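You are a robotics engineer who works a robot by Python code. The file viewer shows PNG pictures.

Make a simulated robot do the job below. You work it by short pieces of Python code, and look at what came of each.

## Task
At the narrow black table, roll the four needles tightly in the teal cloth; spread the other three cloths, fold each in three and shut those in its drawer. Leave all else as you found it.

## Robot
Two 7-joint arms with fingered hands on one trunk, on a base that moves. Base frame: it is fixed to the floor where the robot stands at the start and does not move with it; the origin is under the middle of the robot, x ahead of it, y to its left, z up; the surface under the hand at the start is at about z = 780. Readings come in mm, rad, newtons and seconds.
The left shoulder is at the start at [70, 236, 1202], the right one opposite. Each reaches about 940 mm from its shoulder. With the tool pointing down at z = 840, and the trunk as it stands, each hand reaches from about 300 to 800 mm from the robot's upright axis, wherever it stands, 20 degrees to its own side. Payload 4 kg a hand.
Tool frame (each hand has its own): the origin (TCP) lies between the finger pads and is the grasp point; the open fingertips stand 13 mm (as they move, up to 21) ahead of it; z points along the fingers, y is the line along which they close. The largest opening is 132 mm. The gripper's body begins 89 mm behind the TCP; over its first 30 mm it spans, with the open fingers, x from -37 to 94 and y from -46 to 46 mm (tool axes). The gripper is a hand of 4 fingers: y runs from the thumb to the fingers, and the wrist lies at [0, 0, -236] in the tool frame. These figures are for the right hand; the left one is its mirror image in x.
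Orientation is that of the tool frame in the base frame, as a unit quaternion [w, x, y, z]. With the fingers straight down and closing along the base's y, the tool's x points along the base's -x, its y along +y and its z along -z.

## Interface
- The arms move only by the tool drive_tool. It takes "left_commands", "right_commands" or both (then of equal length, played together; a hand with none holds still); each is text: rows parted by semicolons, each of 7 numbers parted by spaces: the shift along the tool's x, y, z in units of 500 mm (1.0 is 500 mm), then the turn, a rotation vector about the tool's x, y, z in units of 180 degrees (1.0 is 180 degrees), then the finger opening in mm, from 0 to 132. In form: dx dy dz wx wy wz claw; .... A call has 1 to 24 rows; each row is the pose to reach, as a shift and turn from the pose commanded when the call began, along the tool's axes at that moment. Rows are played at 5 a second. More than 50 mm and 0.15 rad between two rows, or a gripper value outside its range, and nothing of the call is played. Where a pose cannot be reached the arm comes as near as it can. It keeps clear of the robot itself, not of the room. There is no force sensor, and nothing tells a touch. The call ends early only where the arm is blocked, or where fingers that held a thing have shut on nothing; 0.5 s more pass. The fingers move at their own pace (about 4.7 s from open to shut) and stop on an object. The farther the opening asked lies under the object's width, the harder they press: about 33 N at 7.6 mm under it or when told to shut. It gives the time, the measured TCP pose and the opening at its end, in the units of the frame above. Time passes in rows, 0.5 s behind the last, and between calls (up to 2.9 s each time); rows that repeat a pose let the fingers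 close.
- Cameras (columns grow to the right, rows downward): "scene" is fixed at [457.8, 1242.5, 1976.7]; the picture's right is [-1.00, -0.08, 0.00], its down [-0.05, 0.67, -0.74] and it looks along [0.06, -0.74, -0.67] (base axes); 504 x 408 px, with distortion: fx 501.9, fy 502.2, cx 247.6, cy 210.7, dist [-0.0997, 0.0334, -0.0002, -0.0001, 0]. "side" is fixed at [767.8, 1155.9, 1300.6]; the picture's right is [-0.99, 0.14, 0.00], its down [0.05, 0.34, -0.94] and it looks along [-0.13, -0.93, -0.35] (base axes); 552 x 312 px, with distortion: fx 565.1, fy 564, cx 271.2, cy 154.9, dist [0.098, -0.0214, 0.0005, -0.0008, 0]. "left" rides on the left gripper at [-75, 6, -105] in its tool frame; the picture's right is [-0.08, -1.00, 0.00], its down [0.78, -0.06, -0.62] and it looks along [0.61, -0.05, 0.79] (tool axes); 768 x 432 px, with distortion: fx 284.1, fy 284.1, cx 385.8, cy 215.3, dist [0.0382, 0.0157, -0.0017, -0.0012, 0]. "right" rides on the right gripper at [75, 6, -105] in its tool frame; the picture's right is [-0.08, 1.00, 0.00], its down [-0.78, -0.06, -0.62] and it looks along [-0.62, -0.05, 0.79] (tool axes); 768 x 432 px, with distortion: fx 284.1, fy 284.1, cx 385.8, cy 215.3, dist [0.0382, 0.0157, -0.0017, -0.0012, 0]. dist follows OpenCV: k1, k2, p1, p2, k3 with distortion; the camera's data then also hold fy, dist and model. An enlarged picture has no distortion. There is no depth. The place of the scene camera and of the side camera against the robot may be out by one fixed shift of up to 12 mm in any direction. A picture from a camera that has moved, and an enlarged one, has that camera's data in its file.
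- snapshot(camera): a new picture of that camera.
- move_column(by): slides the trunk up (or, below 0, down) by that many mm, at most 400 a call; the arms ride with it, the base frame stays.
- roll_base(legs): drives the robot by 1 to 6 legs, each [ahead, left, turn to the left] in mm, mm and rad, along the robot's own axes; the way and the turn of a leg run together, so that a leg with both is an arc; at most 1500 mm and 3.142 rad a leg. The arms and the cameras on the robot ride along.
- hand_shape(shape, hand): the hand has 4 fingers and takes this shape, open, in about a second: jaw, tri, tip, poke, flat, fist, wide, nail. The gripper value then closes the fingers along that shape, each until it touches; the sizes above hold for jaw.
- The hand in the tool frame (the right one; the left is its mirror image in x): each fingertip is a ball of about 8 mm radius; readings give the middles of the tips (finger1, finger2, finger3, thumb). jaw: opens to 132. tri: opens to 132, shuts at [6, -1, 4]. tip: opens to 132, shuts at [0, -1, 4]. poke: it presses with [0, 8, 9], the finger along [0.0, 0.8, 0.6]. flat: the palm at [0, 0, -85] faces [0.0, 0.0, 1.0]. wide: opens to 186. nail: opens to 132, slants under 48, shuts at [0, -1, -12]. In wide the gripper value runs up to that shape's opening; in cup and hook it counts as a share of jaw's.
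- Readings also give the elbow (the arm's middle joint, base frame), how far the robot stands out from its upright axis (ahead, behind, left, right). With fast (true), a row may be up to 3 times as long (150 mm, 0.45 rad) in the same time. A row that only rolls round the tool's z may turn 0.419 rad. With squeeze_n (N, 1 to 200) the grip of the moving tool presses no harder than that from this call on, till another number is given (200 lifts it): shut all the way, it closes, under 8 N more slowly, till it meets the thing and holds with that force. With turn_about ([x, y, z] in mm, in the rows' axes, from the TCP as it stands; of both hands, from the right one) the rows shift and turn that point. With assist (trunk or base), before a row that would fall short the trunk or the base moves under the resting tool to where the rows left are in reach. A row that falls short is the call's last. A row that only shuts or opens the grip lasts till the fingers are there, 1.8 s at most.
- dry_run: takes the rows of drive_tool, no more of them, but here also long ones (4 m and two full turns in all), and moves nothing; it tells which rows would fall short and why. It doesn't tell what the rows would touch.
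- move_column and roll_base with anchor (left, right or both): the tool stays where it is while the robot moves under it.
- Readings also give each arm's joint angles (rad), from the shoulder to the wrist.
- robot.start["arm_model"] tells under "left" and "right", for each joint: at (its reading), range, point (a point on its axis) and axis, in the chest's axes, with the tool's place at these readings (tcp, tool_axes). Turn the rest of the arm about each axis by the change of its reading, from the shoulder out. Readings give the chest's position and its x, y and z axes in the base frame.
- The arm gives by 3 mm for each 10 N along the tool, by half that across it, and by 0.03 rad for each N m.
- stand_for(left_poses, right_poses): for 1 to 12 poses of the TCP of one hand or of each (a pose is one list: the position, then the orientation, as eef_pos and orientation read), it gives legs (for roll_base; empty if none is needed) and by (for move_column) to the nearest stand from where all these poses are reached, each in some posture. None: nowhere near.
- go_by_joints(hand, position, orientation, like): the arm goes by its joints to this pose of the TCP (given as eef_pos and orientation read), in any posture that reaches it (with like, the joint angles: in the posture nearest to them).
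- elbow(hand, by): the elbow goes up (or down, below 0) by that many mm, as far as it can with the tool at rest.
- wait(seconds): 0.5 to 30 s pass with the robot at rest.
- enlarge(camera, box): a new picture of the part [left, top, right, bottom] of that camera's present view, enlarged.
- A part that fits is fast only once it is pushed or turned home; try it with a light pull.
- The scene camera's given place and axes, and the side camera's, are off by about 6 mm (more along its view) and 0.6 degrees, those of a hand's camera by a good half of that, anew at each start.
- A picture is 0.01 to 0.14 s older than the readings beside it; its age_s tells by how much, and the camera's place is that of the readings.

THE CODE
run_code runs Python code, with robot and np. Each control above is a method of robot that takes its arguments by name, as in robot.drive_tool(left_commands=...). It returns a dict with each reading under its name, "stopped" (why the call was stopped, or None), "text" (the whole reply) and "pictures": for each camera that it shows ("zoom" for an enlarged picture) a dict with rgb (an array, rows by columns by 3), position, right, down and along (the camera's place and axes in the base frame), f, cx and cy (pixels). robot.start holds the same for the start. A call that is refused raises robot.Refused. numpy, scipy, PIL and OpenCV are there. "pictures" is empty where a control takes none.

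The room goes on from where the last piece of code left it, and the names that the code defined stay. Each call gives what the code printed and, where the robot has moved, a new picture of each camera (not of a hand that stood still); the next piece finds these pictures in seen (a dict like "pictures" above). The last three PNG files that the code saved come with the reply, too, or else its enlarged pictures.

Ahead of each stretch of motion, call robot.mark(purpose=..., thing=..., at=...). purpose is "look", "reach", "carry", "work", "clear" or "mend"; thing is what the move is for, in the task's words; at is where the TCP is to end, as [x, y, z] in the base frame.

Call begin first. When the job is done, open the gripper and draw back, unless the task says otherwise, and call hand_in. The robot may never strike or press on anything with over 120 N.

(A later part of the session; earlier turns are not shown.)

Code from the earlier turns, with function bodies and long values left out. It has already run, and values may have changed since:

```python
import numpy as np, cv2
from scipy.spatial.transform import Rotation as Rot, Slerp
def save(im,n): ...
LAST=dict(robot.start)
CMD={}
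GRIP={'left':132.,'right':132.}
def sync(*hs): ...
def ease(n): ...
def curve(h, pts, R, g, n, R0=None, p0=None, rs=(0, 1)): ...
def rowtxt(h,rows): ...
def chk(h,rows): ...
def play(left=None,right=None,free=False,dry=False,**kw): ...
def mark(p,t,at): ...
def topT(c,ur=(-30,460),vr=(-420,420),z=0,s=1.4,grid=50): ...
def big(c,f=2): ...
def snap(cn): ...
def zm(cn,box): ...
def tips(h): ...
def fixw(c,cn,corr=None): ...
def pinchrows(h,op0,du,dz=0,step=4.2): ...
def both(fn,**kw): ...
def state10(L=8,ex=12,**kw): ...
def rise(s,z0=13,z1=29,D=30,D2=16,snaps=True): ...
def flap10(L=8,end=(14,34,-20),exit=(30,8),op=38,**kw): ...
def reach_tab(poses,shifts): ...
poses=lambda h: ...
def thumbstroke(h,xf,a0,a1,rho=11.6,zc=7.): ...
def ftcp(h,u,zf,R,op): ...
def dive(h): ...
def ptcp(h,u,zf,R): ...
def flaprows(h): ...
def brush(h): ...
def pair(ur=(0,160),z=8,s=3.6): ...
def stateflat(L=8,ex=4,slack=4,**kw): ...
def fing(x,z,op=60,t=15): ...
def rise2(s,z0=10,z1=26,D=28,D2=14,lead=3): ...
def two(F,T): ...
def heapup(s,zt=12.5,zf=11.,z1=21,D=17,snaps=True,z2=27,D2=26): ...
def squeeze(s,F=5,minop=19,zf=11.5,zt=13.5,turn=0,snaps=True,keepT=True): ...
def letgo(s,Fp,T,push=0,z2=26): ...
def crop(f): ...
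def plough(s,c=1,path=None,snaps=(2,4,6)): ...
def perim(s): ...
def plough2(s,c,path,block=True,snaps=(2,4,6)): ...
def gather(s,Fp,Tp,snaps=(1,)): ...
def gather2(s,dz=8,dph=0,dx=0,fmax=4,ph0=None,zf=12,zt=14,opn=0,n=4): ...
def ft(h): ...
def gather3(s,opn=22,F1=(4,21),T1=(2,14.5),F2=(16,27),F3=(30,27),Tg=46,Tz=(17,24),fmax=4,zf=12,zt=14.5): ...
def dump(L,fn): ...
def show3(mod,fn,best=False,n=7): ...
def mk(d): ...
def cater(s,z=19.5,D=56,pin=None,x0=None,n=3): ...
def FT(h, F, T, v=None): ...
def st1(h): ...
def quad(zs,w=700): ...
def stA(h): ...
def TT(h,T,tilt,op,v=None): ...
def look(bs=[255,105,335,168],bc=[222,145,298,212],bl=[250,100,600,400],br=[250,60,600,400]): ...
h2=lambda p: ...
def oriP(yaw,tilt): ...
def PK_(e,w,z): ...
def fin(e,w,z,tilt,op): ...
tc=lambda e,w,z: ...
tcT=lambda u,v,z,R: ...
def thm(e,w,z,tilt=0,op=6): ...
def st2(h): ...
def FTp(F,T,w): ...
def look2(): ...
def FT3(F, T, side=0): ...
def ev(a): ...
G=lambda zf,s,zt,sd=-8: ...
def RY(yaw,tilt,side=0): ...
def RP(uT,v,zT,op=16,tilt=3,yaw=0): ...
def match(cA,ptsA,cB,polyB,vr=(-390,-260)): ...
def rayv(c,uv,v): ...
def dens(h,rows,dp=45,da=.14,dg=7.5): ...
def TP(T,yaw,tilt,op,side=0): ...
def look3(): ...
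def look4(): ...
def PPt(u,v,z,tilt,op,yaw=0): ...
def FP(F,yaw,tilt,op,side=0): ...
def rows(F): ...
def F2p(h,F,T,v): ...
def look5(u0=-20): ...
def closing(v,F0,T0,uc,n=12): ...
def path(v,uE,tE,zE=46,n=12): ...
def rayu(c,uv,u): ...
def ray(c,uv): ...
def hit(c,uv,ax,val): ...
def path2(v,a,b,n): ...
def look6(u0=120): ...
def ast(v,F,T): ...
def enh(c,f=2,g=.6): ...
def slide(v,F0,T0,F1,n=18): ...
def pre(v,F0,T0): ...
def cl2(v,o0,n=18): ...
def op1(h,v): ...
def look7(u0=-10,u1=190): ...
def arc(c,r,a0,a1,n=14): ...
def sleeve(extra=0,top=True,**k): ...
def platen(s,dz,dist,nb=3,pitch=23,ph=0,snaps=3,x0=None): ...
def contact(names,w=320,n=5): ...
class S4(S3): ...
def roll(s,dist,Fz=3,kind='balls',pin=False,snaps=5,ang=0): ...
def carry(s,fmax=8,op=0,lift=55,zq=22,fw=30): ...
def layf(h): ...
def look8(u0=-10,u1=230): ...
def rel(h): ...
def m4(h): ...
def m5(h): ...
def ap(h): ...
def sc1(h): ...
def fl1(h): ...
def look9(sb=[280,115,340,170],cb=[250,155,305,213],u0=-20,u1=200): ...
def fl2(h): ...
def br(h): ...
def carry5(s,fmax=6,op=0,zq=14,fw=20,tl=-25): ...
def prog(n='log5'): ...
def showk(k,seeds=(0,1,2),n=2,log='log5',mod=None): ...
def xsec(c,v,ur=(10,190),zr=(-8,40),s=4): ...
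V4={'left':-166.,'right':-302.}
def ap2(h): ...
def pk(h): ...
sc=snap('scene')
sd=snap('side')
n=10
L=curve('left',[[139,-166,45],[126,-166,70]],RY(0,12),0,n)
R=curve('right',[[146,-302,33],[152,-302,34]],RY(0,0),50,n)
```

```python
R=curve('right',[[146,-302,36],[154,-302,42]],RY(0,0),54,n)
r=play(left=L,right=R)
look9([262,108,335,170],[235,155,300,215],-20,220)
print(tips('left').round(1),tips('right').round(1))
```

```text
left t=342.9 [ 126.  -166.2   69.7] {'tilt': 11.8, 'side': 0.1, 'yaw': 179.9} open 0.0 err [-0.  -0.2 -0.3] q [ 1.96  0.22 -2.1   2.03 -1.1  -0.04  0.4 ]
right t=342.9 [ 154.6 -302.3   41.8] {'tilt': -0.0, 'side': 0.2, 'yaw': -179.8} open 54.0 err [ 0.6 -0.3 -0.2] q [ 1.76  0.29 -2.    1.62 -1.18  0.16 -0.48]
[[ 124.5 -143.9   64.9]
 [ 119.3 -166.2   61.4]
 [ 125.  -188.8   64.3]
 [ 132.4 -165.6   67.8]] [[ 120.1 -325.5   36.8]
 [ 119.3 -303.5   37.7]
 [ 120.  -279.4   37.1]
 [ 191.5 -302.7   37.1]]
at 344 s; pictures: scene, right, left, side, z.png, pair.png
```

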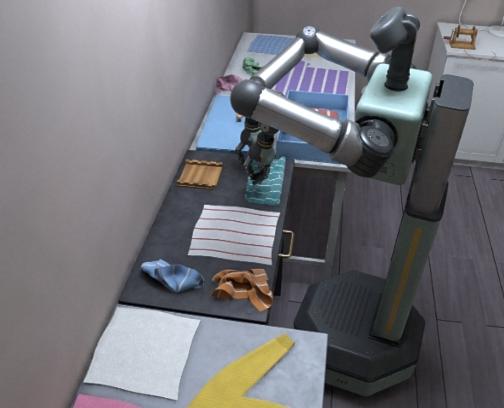

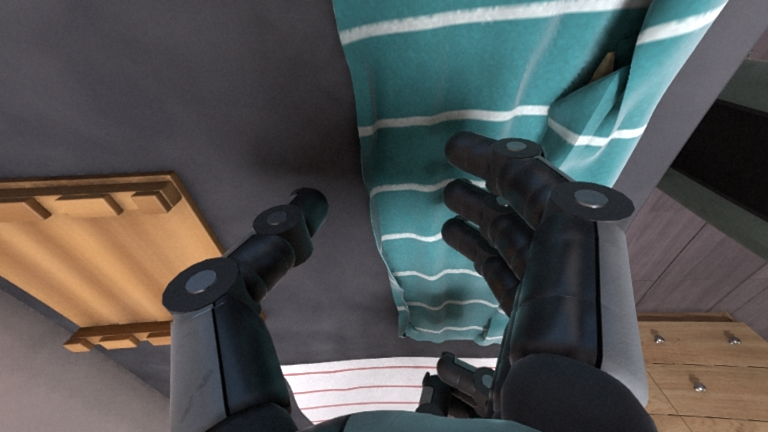

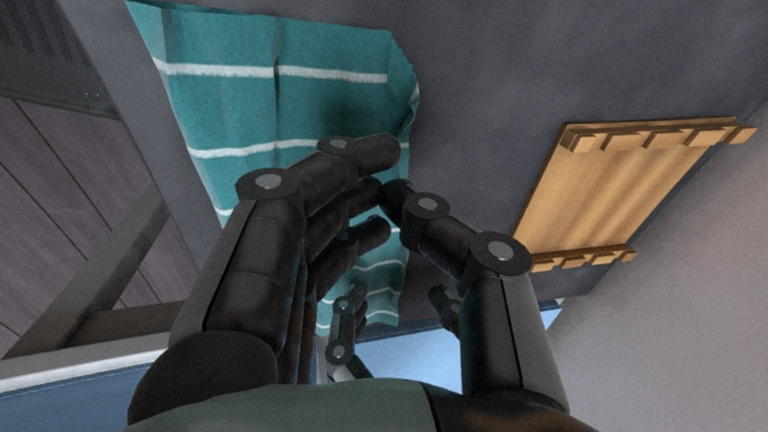

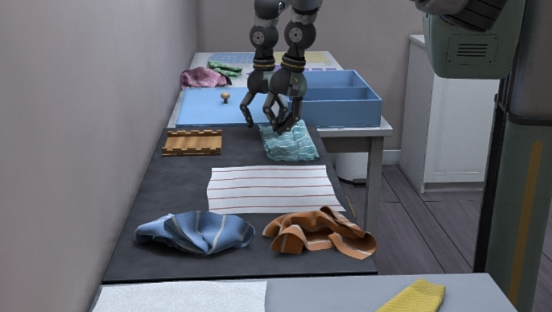

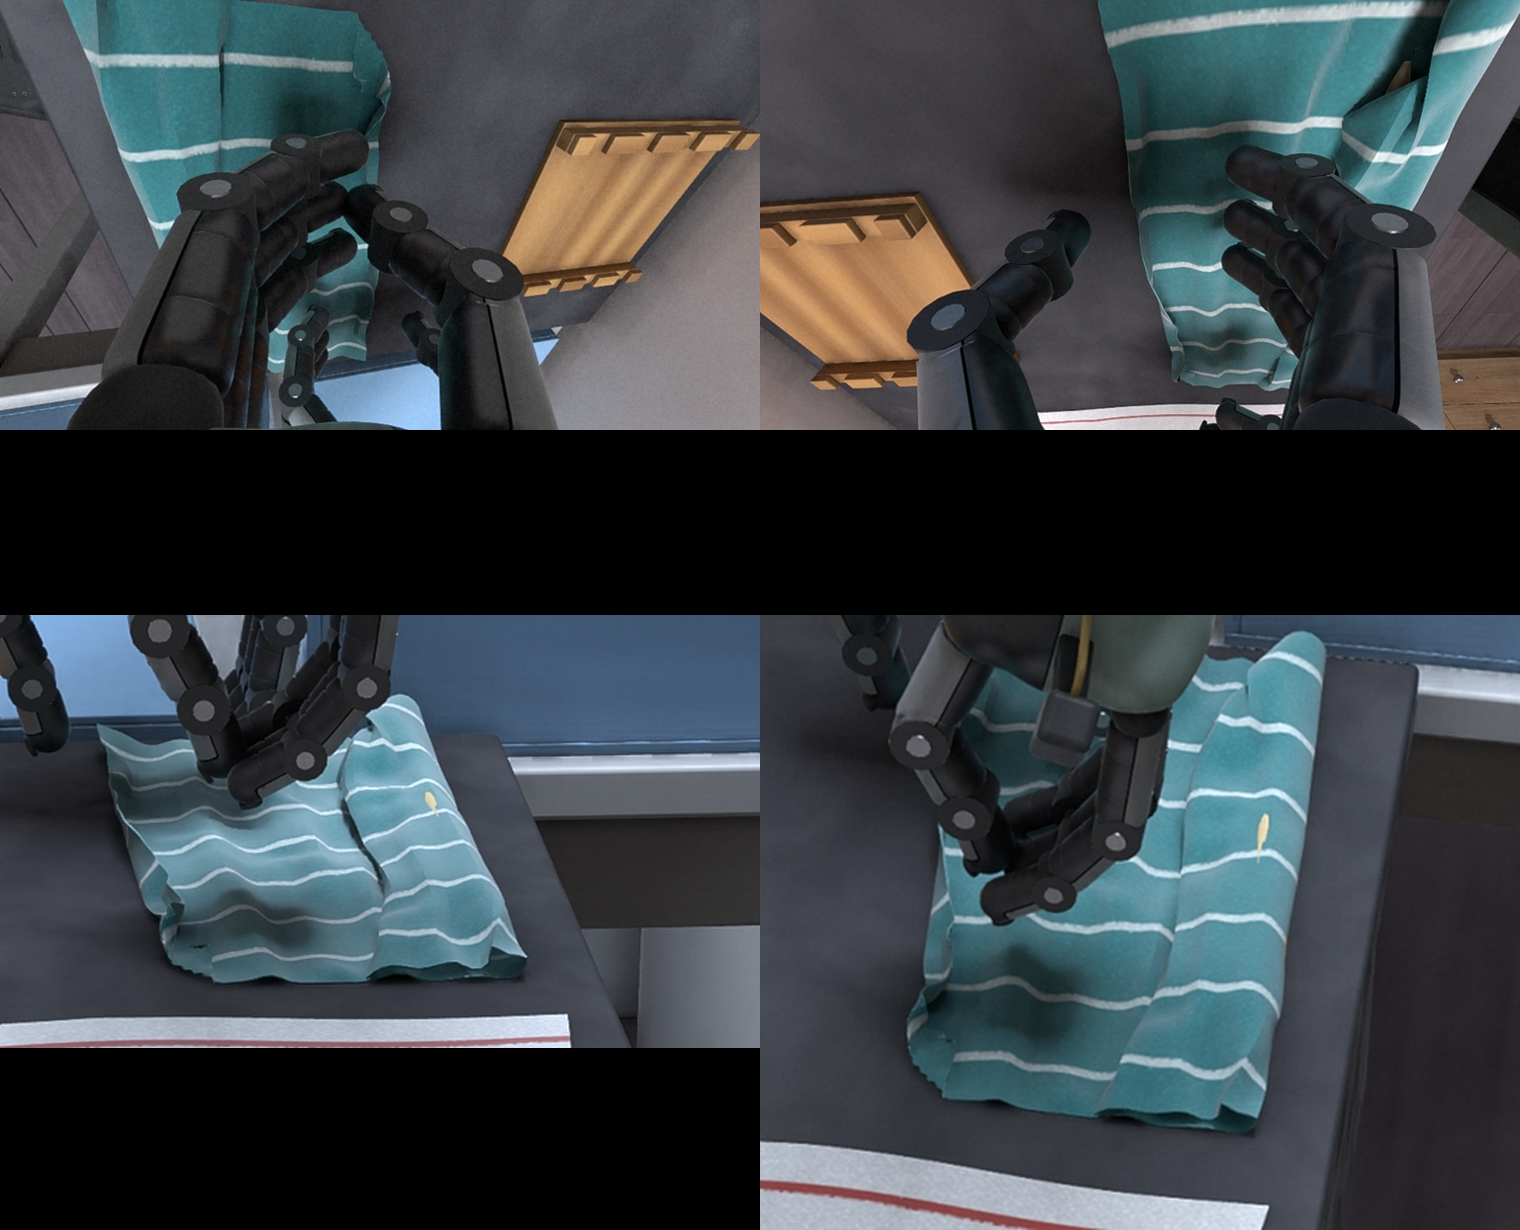

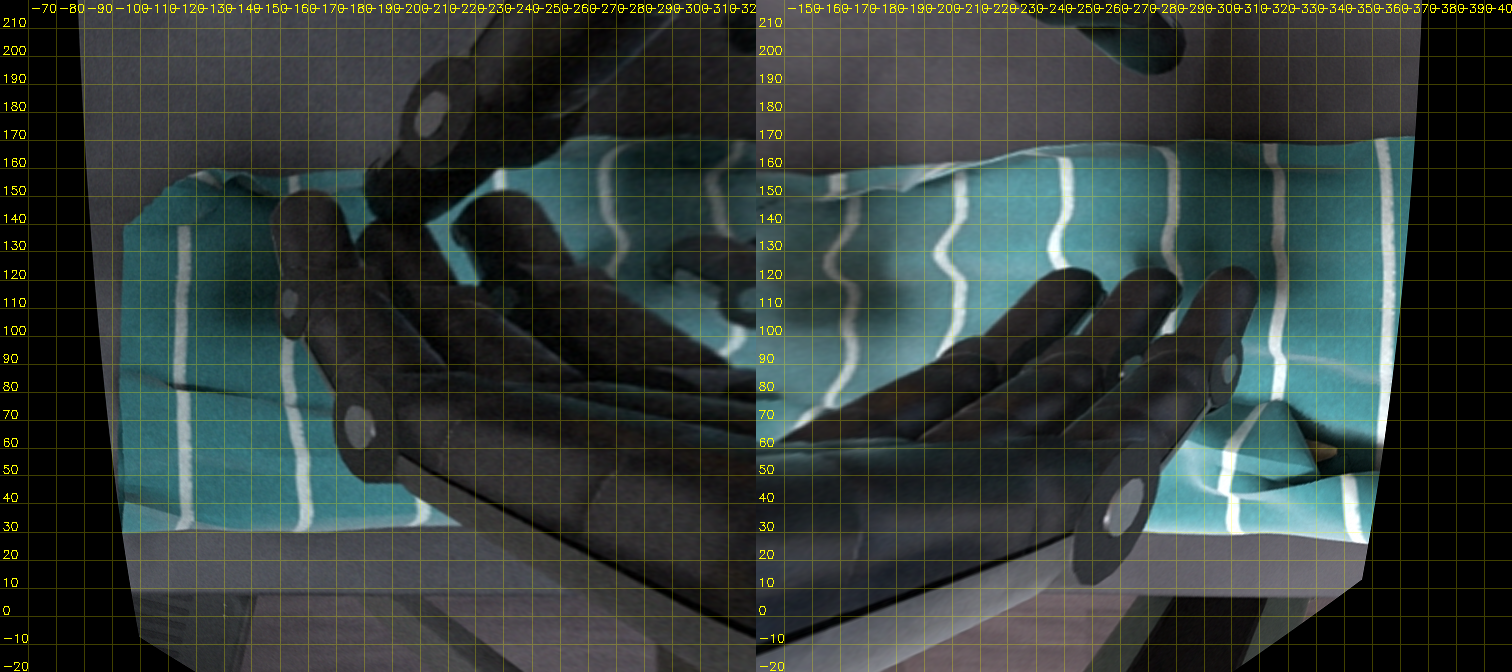

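```python
Fq=np.array([104,-173,11.0]);Tq=np.array([82,-309,11.0])
pA,RA,opA=FT3(Fq,Tq);print(pA,opA,np.degrees(np.arctan2(*(Tq-Fq)[[1,0]])))
n=20
Rr=curve('right',[[135,-285,55],[102,-250,50],pA+[0,0,16]],RA,opA,n,rs=(0.05,0.95))
Lr=curve('left',[[105,-105,85],[70,-45,85]],RY(0,15),52,14)
play(left=Lr,right=Rr,dry=True)
C0=np.array([82,-241,0.])
def spin(th,c,p=pA,R=RA,C=C0):
    Q=Rot.from_rotvec([0,0,np.radians(th)]).as_matrix();return (np.array([c[0],c[1],0])+Q@(p-C),Q@R,opA)
from scipy.interpolate import PchipInterpolator as PC
cf=PC([0,25,56,80,112,146,180],[[82,-241],[87,-242],[95,-243],[106,-244],[112,-245],[103,-247],[88,-243]])
test=[Rr[-1],spin(0,cf(0))]+[spin(t,cf(t)) for t in range(15,181,15)]
r=robot.dry_run(left_commands=rowtxt('left',[Lr[-1]]*len(test)),right_commands=rowtxt('right',test));print(r['text'][:700])
```

```text
[  93.154 -240.045   15.507] 119.76429145464365 -99.18883607735876
{'left': array([11.815,  0.004]), 'right': array([6.803, 0.096])} 20
every row is in reach
left fingertips at the last pose, as now bent (base frame): [[508.0, -45.0, 877.0], [502.0, -67.0, 873.0], [505.0, -91.0, 876.0], [515.0, -68.0, 880.0]]
right fingertips at the last pose, as now bent (base frame): [[503.0, -225.0, 825.0], [526.0, -231.0, 825.0], [548.0, -236.0, 825.0], [508.0, -301.0, 826.0]]
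every row is in reach
left fingertips at the last pose, as now bent (base frame): [[508.0, -45.0, 877.0], [502.0, -67.0, 873.0], [505.0, -91.0, 876.0], [515.0, -68.0, 880.0]]
right fingertips at the last pose, as now bent (base frame): [[514.0, -307.0, 809.0], [492.0, -301.0, 809.0], [470.0, -296.0, 809.0], [509.0, -232.0, 810.0]]
at 345 s; pictures: scene, side
```

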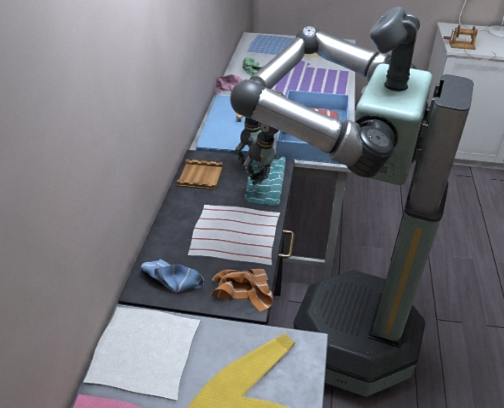

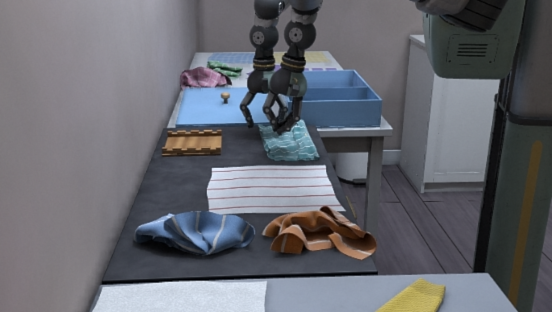

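```python
mark('reach','teal cloth',pA)
r=play(left=Lr,right=Rr)
print(tips('right').round(1))
cr=snap('right');cl=snap('left')
save(np.hstack([topT(cl,(0,200),(-400,-80),4,2.4,10),topT(cr,(0,200),(-400,-80),4,2.4,10)]),'pair.png')
save(quad([zm('side',[262,108,335,170]),zm('scene',[235,155,300,215])],760),'z.png')
```

```text
left t=350.3 [ 69.8 -44.7  84.8] {'tilt': 15.0, 'side': -0.2, 'yaw': -179.8} open 52.1 err [-0.2  0.3 -0.2] q [ 2.07  0.49 -2.18  2.48 -1.15 -0.22  0.54]
right t=350.3 [  93.7 -239.6   32. ] {'tilt': 0.1, 'side': 0.3, 'yaw': 81.1} open 120.4 err [0.5 0.5 0.5] q [ 1.72  0.23 -1.93  1.82 -1.22  0.06  1.49]
[[  81.6 -169.4   25.6]
 [ 104.3 -171.9   27.1]
 [ 126.9 -176.3   27.7]
 [  83.4 -308.4   28.3]]
at 350 s; pictures: scene, right, left, side, pair.png, z.png
```

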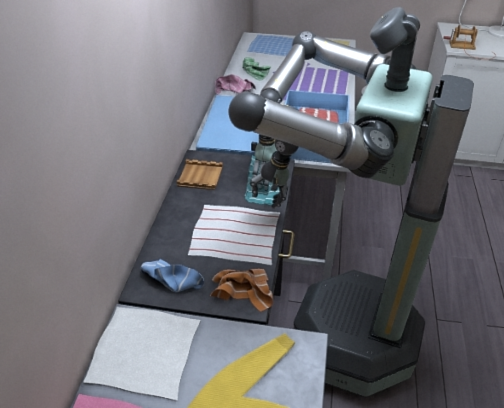

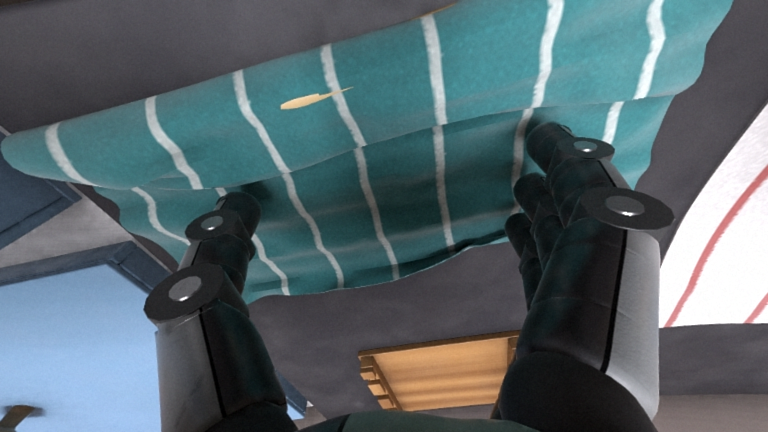

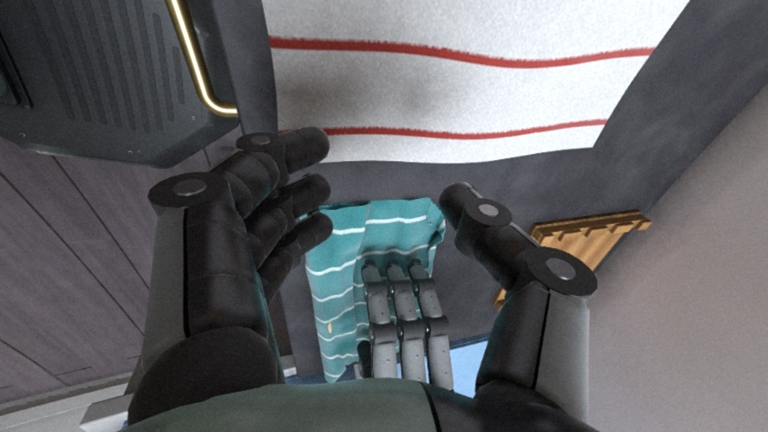

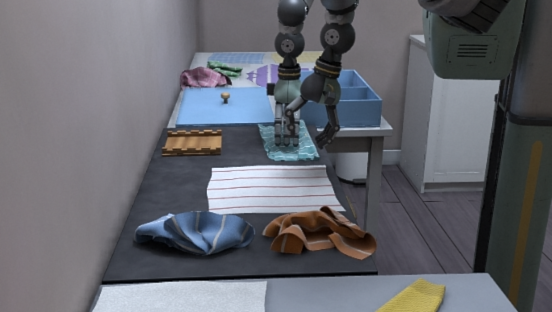

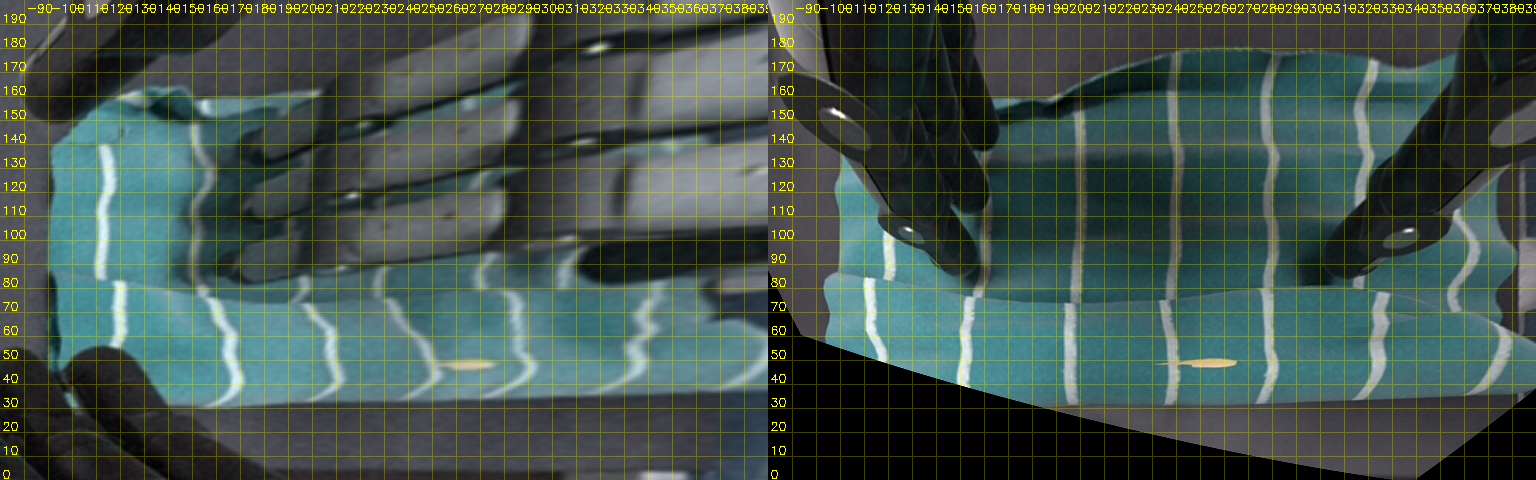

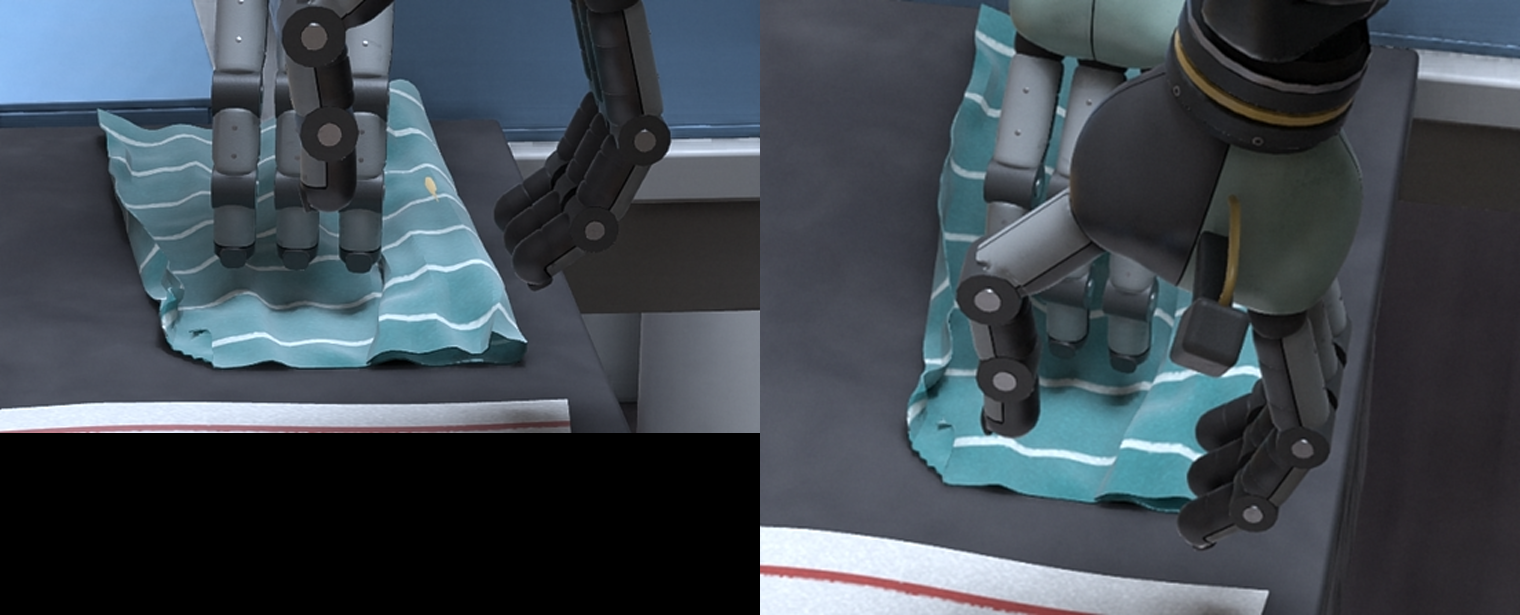

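```python
pA2=pA-[0,0,1.8]
def spinp(th): return spin(th,cf(th),p=pA2)
rows=[(pA2+[0,0,dz],RA,opA) for dz in (12,5,1,0)]
ths=[1.5,4.5,9,15,22,29.5,37,44.5,52,59.5,67,74,80,85,88.5,90]
rows+=[spinp(t) for t in ths]
mark('work','teal cloth',spinp(180)[0])
r=play(right=rows)
print(tips('right').round(1))
cr=snap('right');cl=snap('left')
save(np.hstack([topT(cl,(-60,280),(-420,-60),4,2,20),topT(cr,(-60,280),(-420,-60),4,2,20)]),'pair.png')
save(quad([zm('side',[225,118,345,180]),zm('scene',[205,145,305,220])],760),'z.png')
```

```text
right t=354.8 [ 108.3 -232.1   16. ] {'tilt': -0.3, 'side': 0.2, 'yaw': 171.0} open 119.6 err [0.6 1.1 2.3] q [ 1.83  0.11 -2.14  1.75 -0.99  0.17 -0.04]
[[  37.3 -244.    11.6]
 [  40.6 -221.3   11.1]
 [  45.1 -198.7   11.8]
 [ 176.4 -243.4   11.2]]
at 355 s; pictures: scene, right, side, pair.png, z.png
```

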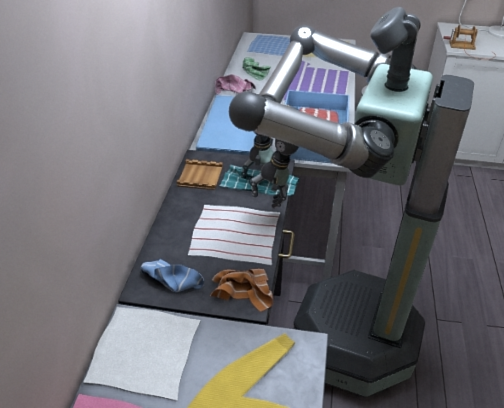

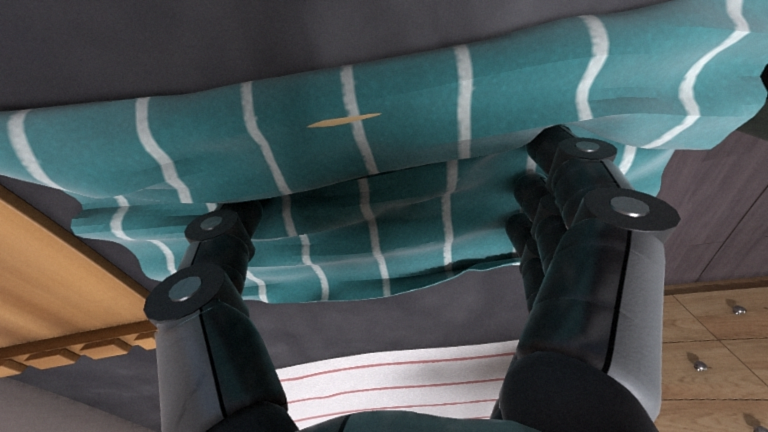

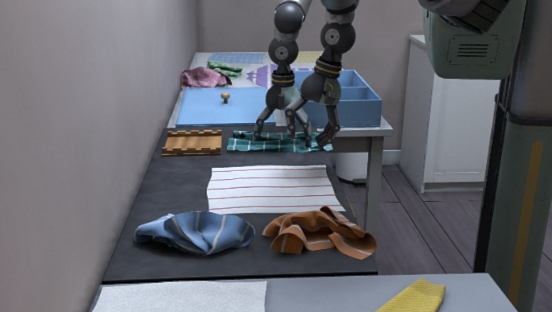

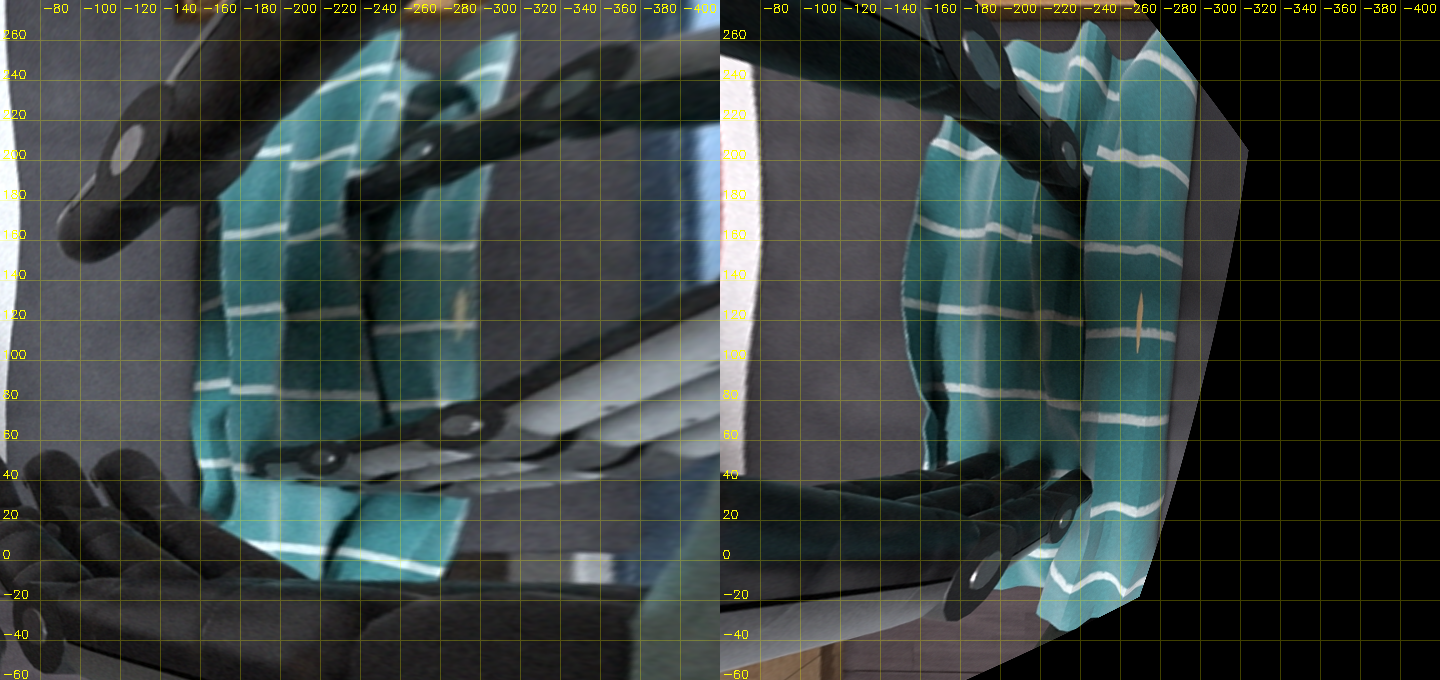

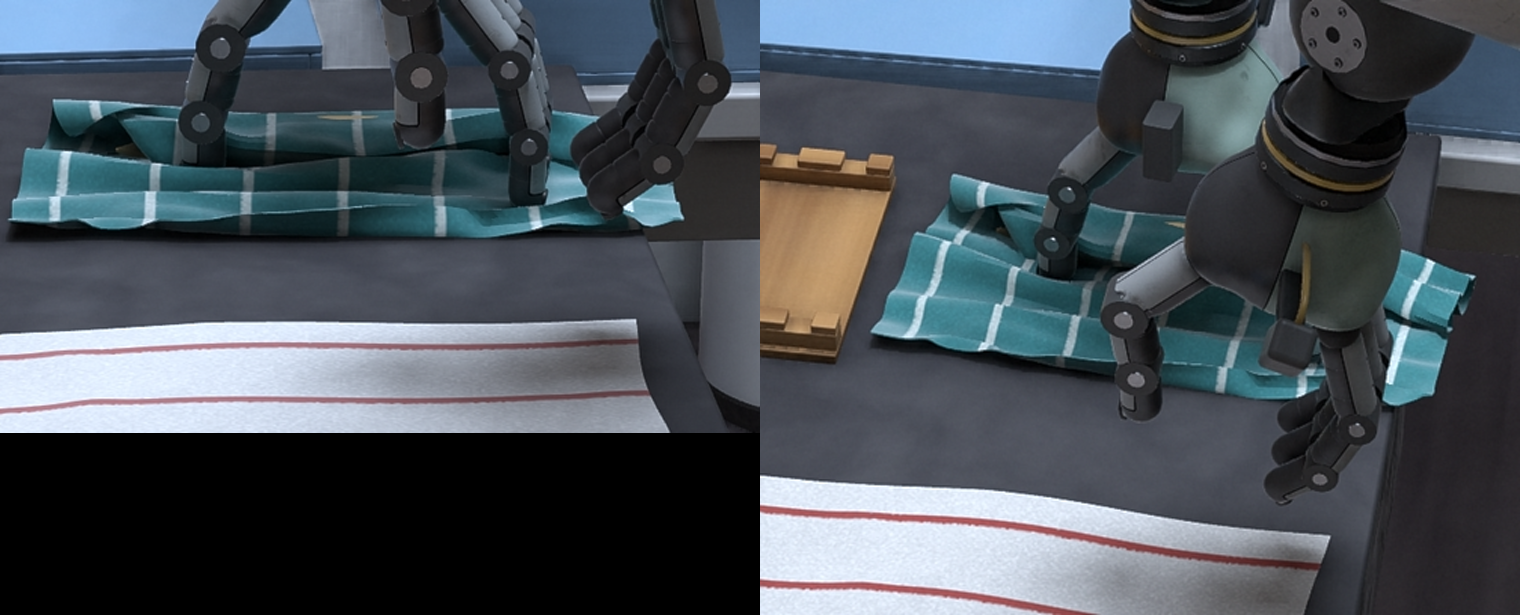

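```python
th0=90;c90=cf(90)
cf2=PC([90,112,146,180],[c90,[109,-245],[104,-247],[102,-243]])
ths=[91.5,94.5,99,105,112,119.5,127,134.5,142,149.5,157,164,170,175,178.5,180]
rows=[spin(t,cf2(t),p=pA2+[0,0,.6]) for t in ths]
r=play(right=rows)
print(tips('right').round(1))
cr=snap('right');cl=snap('left')
save(np.hstack([topT(cl,(-30,200),(-400,-80),4,2.4,10),topT(cr,(-30,200),(-400,-80),4,2.4,10)]),'pair.png')
save(quad([zm('side',[255,118,345,175]),zm('scene',[228,150,305,215])],760),'z.png')
```

```text
right t=358.7 [  91.7 -243.3   16.2] {'tilt': -0.1, 'side': -0.1, 'yaw': -99.3} open 120.4 err [0.8 0.6 1.9] q [ 1.94  0.09 -2.27  1.85 -0.85  0.18 -1.52]
[[ 103.3 -314.4   11.5]
 [  80.3 -311.7   11.8]
 [  58.1 -306.4   11.7]
 [ 103.3 -175.2   11.6]]
at 359 s; pictures: scene, right, side, pair.png, z.png
```

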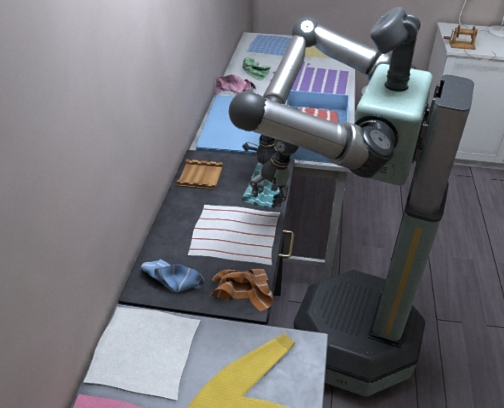

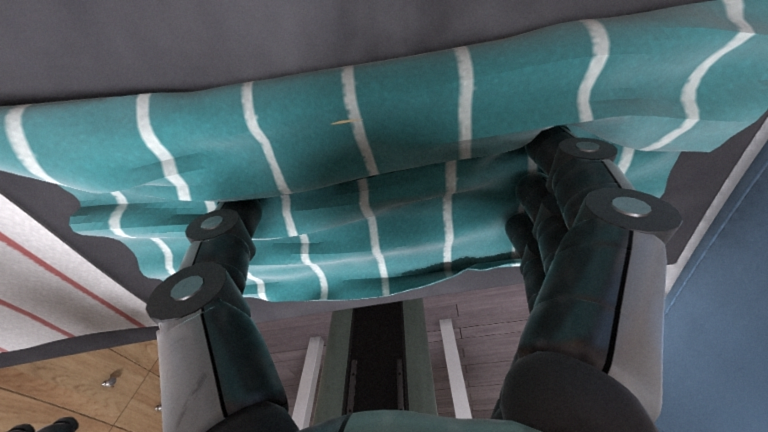

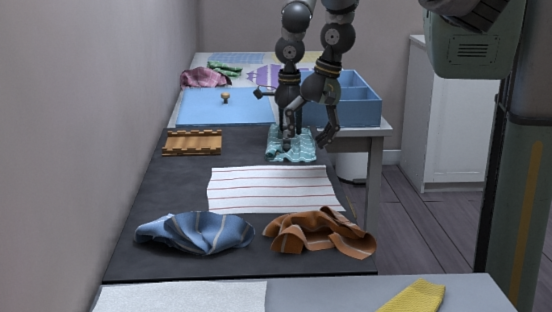

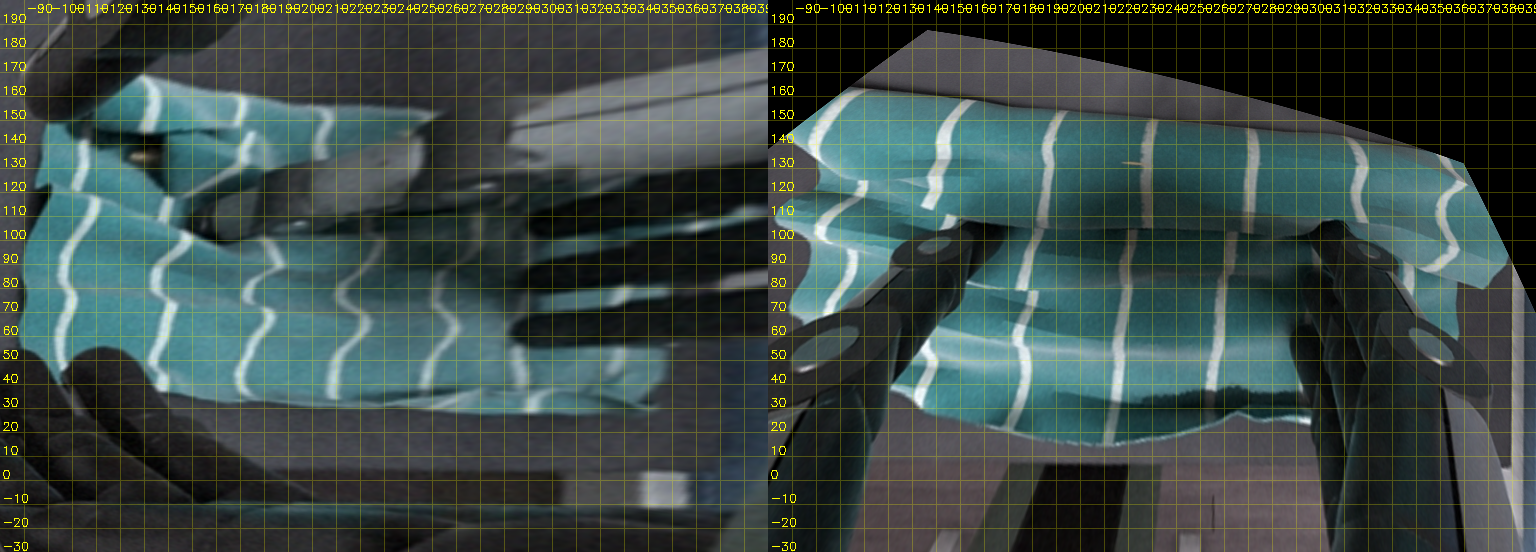

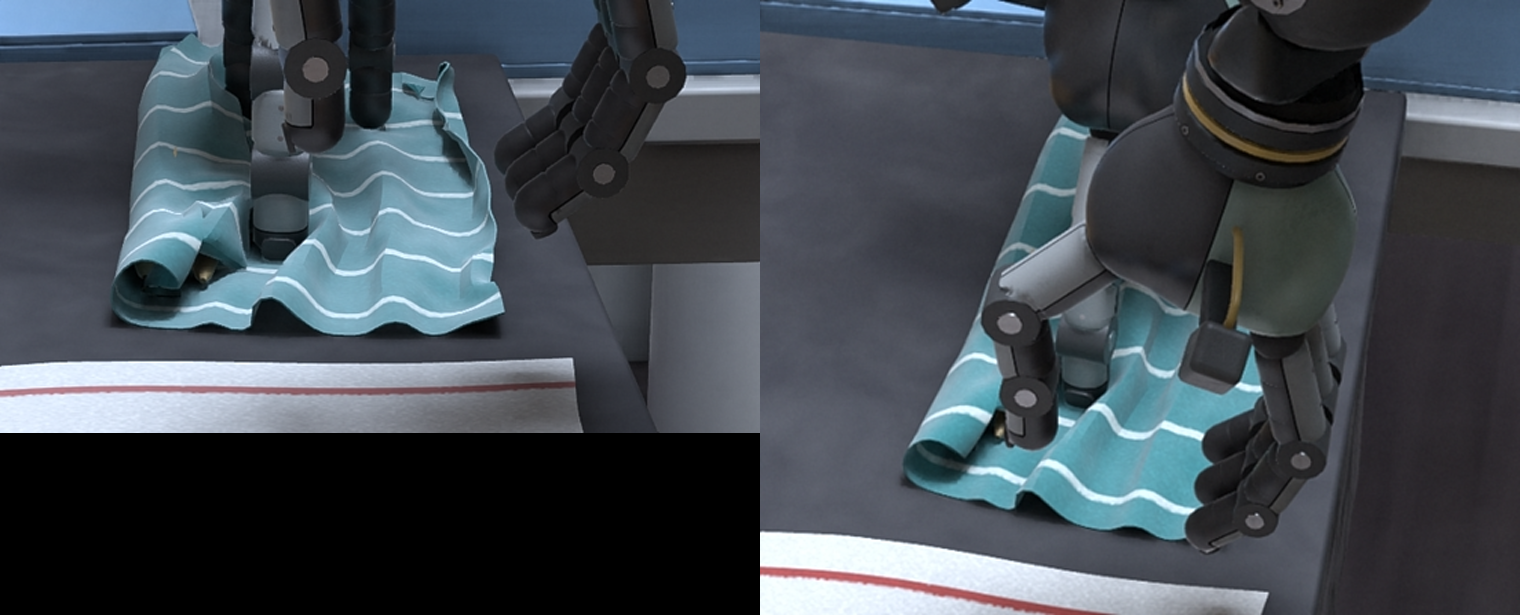

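```python
V4={'left':-155.,'right':-293.};SD={'left':-3,'right':3}
tg={h:TP([50 if h=='left' else 44,V4[h],36],0,4,52,SD[h]) for h in V4}
sync('right');GRIP['right']=opA
p0=CMD['right'][0]
Rr=curve('right',[p0+[0,0,14],p0+[-12,-12,34],[45,-283,52],tg['right'][0]],tg['right'][1],52,20,rs=(0.2,1))
Rr=[(p,R,opA if i<2 else 52) for i,(p,R,g) in enumerate(Rr)]
Lr=[(CMD['left'][0],CMD['left'][1],52)]*8+curve('left',[[40,-105,70],tg['left'][0]],tg['left'][1],52,12)
print(chk('right',Rr),chk('left',Lr),[round(a[0][1]-b[0][1]) for a,b in zip(Lr,Rr)])
mark('reach','teal cloth',tg['right'][0])
r=play(left=Lr,right=Rr)
print(tips('left').round(1),tips('right').round(1))
cr=snap('right');cl=snap('left')
save(np.hstack([topT(cl,(-30,180),(-320,-60),4,2.9,10),topT(cr,(-30,180),(-390,-130),4,2.9,10)]),'pair.png')
save(np.vstack([np.hstack([xsec(cl,-155,(-10,170)),xsec(cr,-293,(-10,170))]),np.hstack([xsec(cl,-118,(-10,170)),xsec(cr,-330,(-10,170))])]),'x.png')
save(quad([zm('side',[255,118,345,175]),zm('scene',[228,150,305,215])],760),'z.png')
```

```text
[8.527 0.088] [13.556  0.017] [198, 198, 198, 199, 202, 206, 210, 214, 213, 211, 206, 200, 192, 182, 173, 165, 156, 149, 143, 138]
left t=363.7 [  14.1 -155.    37.3] {'tilt': 4.1, 'side': -3.0, 'yaw': -179.9} open 52.1 err [ 0.3 -0.1 -0.2] q [ 1.87  0.22 -2.08  2.26 -1.05 -0.13  0.61]
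right t=363.7 [   7.5 -294.1   35.8] {'tilt': 3.9, 'side': 3.3, 'yaw': 179.9} open 52.1 err [-0.3 -1.1 -1.7] q [ 1.91  0.43 -2.17  2.25 -0.97 -0.09 -0.09]
[[ -19.5 -132.6   28.8]
 [ -19.5 -155.8   29.1]
 [ -19.4 -178.4   30.7]
 [  50.  -155.7   36.5]] [[ -26.1 -317.5   26.6]
 [ -26.  -294.6   28.2]
 [ -26.4 -269.9   29.7]
 [  42.7 -294.6   34.5]]
at 364 s; pictures: scene, right, left, side, pair.png, x.png, z.png
```

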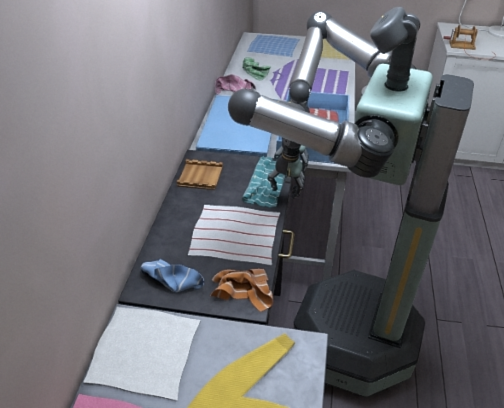

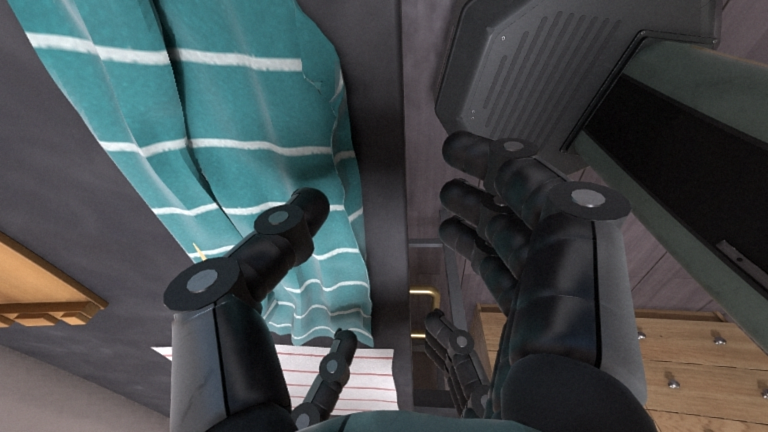

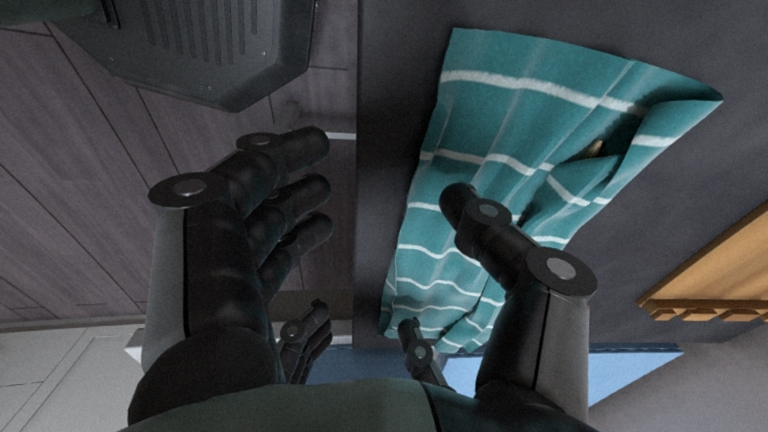

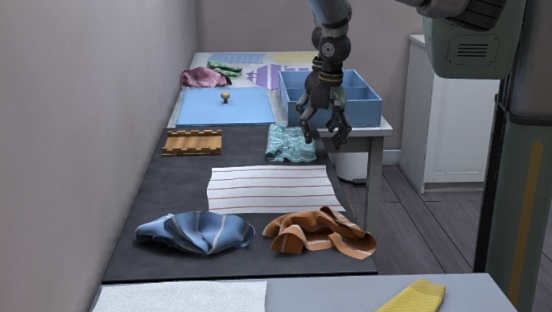

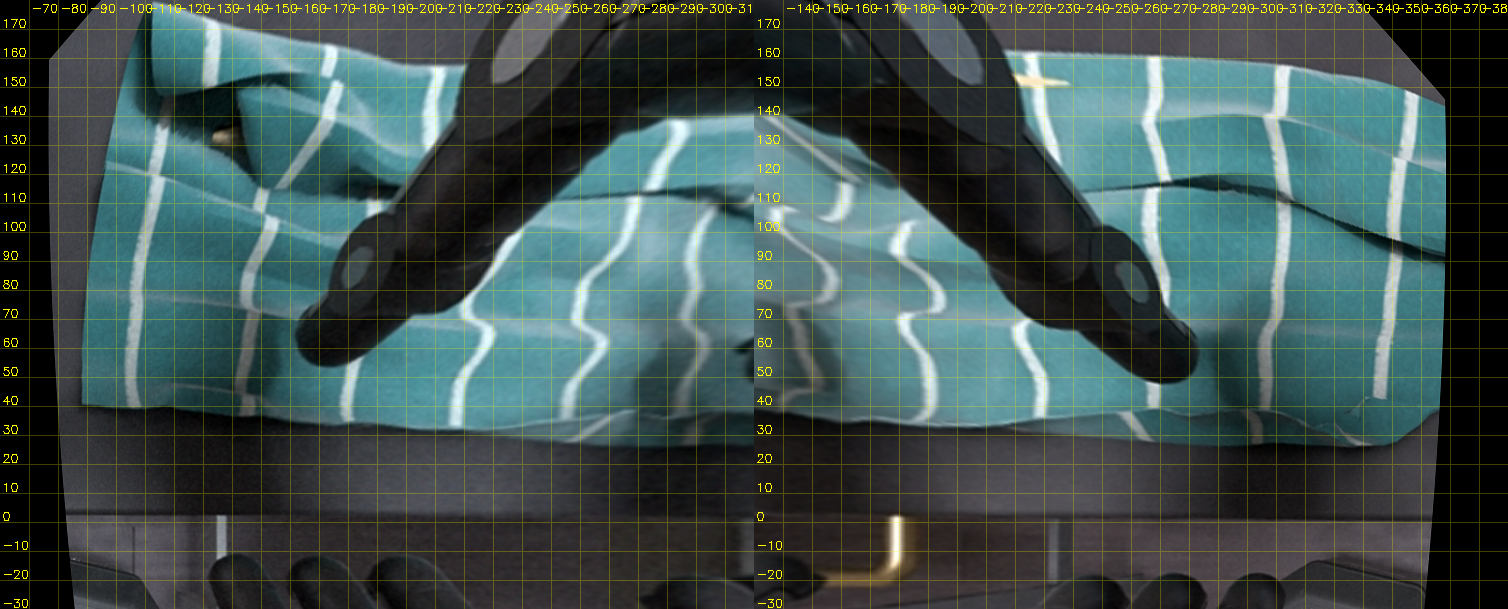

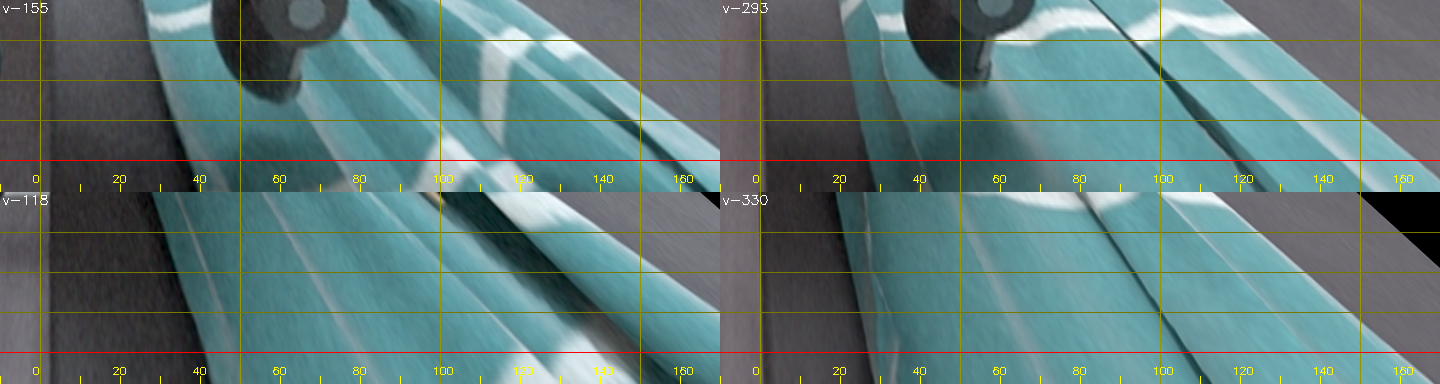

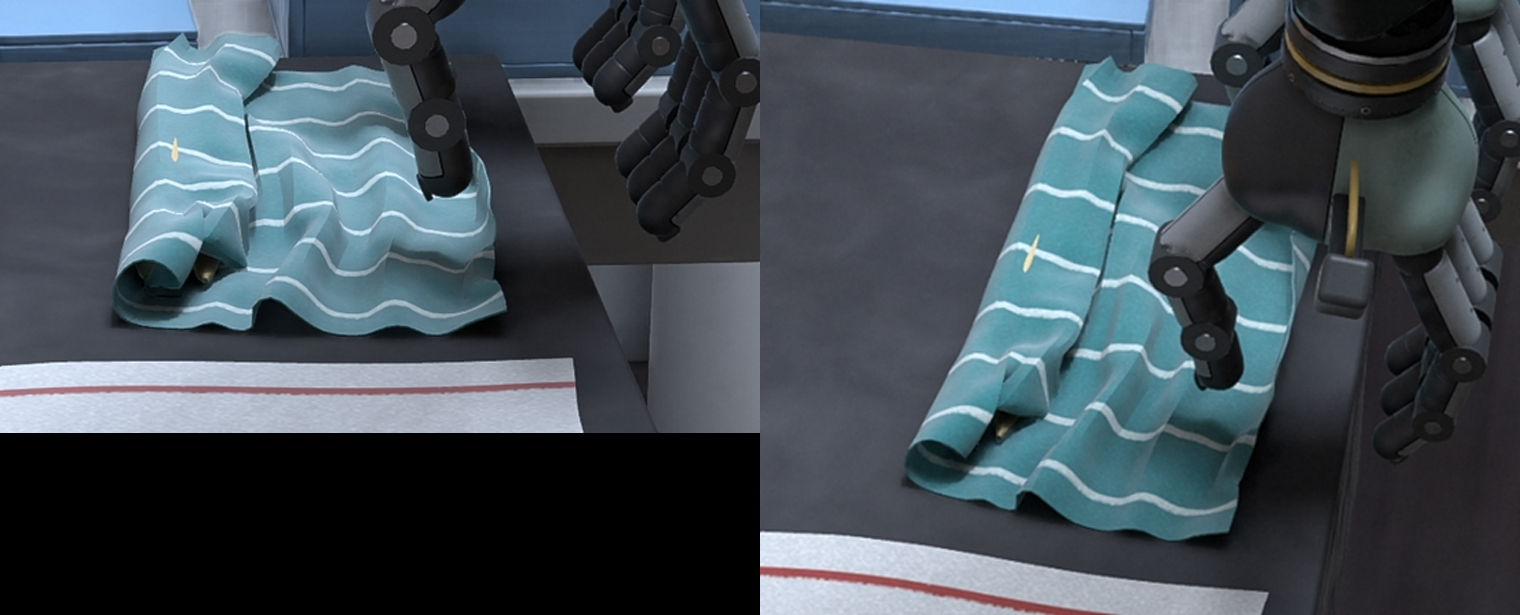

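```python
U0={'left':60,'right':43.5};ZT={'left':10.0,'right':11.0}
def f(h):
    v=V4[h];sd=SD[h];z=ZT[h];u0=U0[h];us=50 if h=='left' else 44
    rows=[TP([us+(u0-us)*a,v,z+dz],0,4-3*a,52,sd) for a,dz in((.5,19),(.9,9),(1,2),(1,0))]
    for s in ease(9): rows.append(TP([u0+(2-u0)*s,v,z],0,1+25*s,52,sd))
    return rows
both(f,dry=True)
mark('reach','teal cloth',f('left')[-1][0])
r=both(f)
print(tips('left').round(1),tips('right').round(1))
cr=snap('right');cl=snap('left')
save(np.hstack([topT(cl,(-50,150),(-320,-60),4,2.9,10),topT(cr,(-50,150),(-390,-130),4,2.9,10)]),'pair.png')
save(quad([zm('left',[280,20,620,385]),zm('right',[160,0,500,380]),zm('side',[270,118,345,175]),zm('scene',[240,150,305,215])],760),'z.png')
```

```text
{'left': array([10.097,  0.06 ]), 'right': array([9.246, 0.06 ])} 13
every row is in reach
left fingertips at the last pose, as now bent (base frame): [[371.0, -145.0, 774.0], [369.0, -168.0, 774.0], [367.0, -191.0, 776.0], [431.0, -172.0, 807.0]]
right fingertips at the last pose, as now bent (base frame): [[357.0, -327.0, 775.0], [359.0, -304.0, 776.0], [361.0, -281.0, 777.0], [421.0, -311.0, 807.0]]
left t=366.7 [ -32.1 -155.6   -1.2] {'tilt': 26.1, 'side': -3.2, 'yaw': -178.7} open 51.3 err [0. 0. 1.] q [ 1.77 -0.35 -2.2   2.34 -1.38 -0.5   1.38]
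right t=366.7 [ -31.5 -294.7   -0.9] {'tilt': 26.5, 'side': 3.1, 'yaw': 178.7} open 51.3 err [ 0.6 -2.4  0.3] q [ 1.66  0.36 -2.23  2.5  -1.16 -0.9   0.26]
[[ -60.5 -133.9  -21.8]
 [ -60.2 -157.   -21.4]
 [ -60.2 -179.6  -19.7]
 [   1.2 -154.2   10.9]] [[ -59.5 -317.5  -22.3]
 [ -59.5 -294.6  -20.8]
 [ -59.9 -269.8  -19.4]
 [   1.4 -295.3   12.5]]
at 367 s; pictures: scene, right, left, side, pair.png, z.png
```

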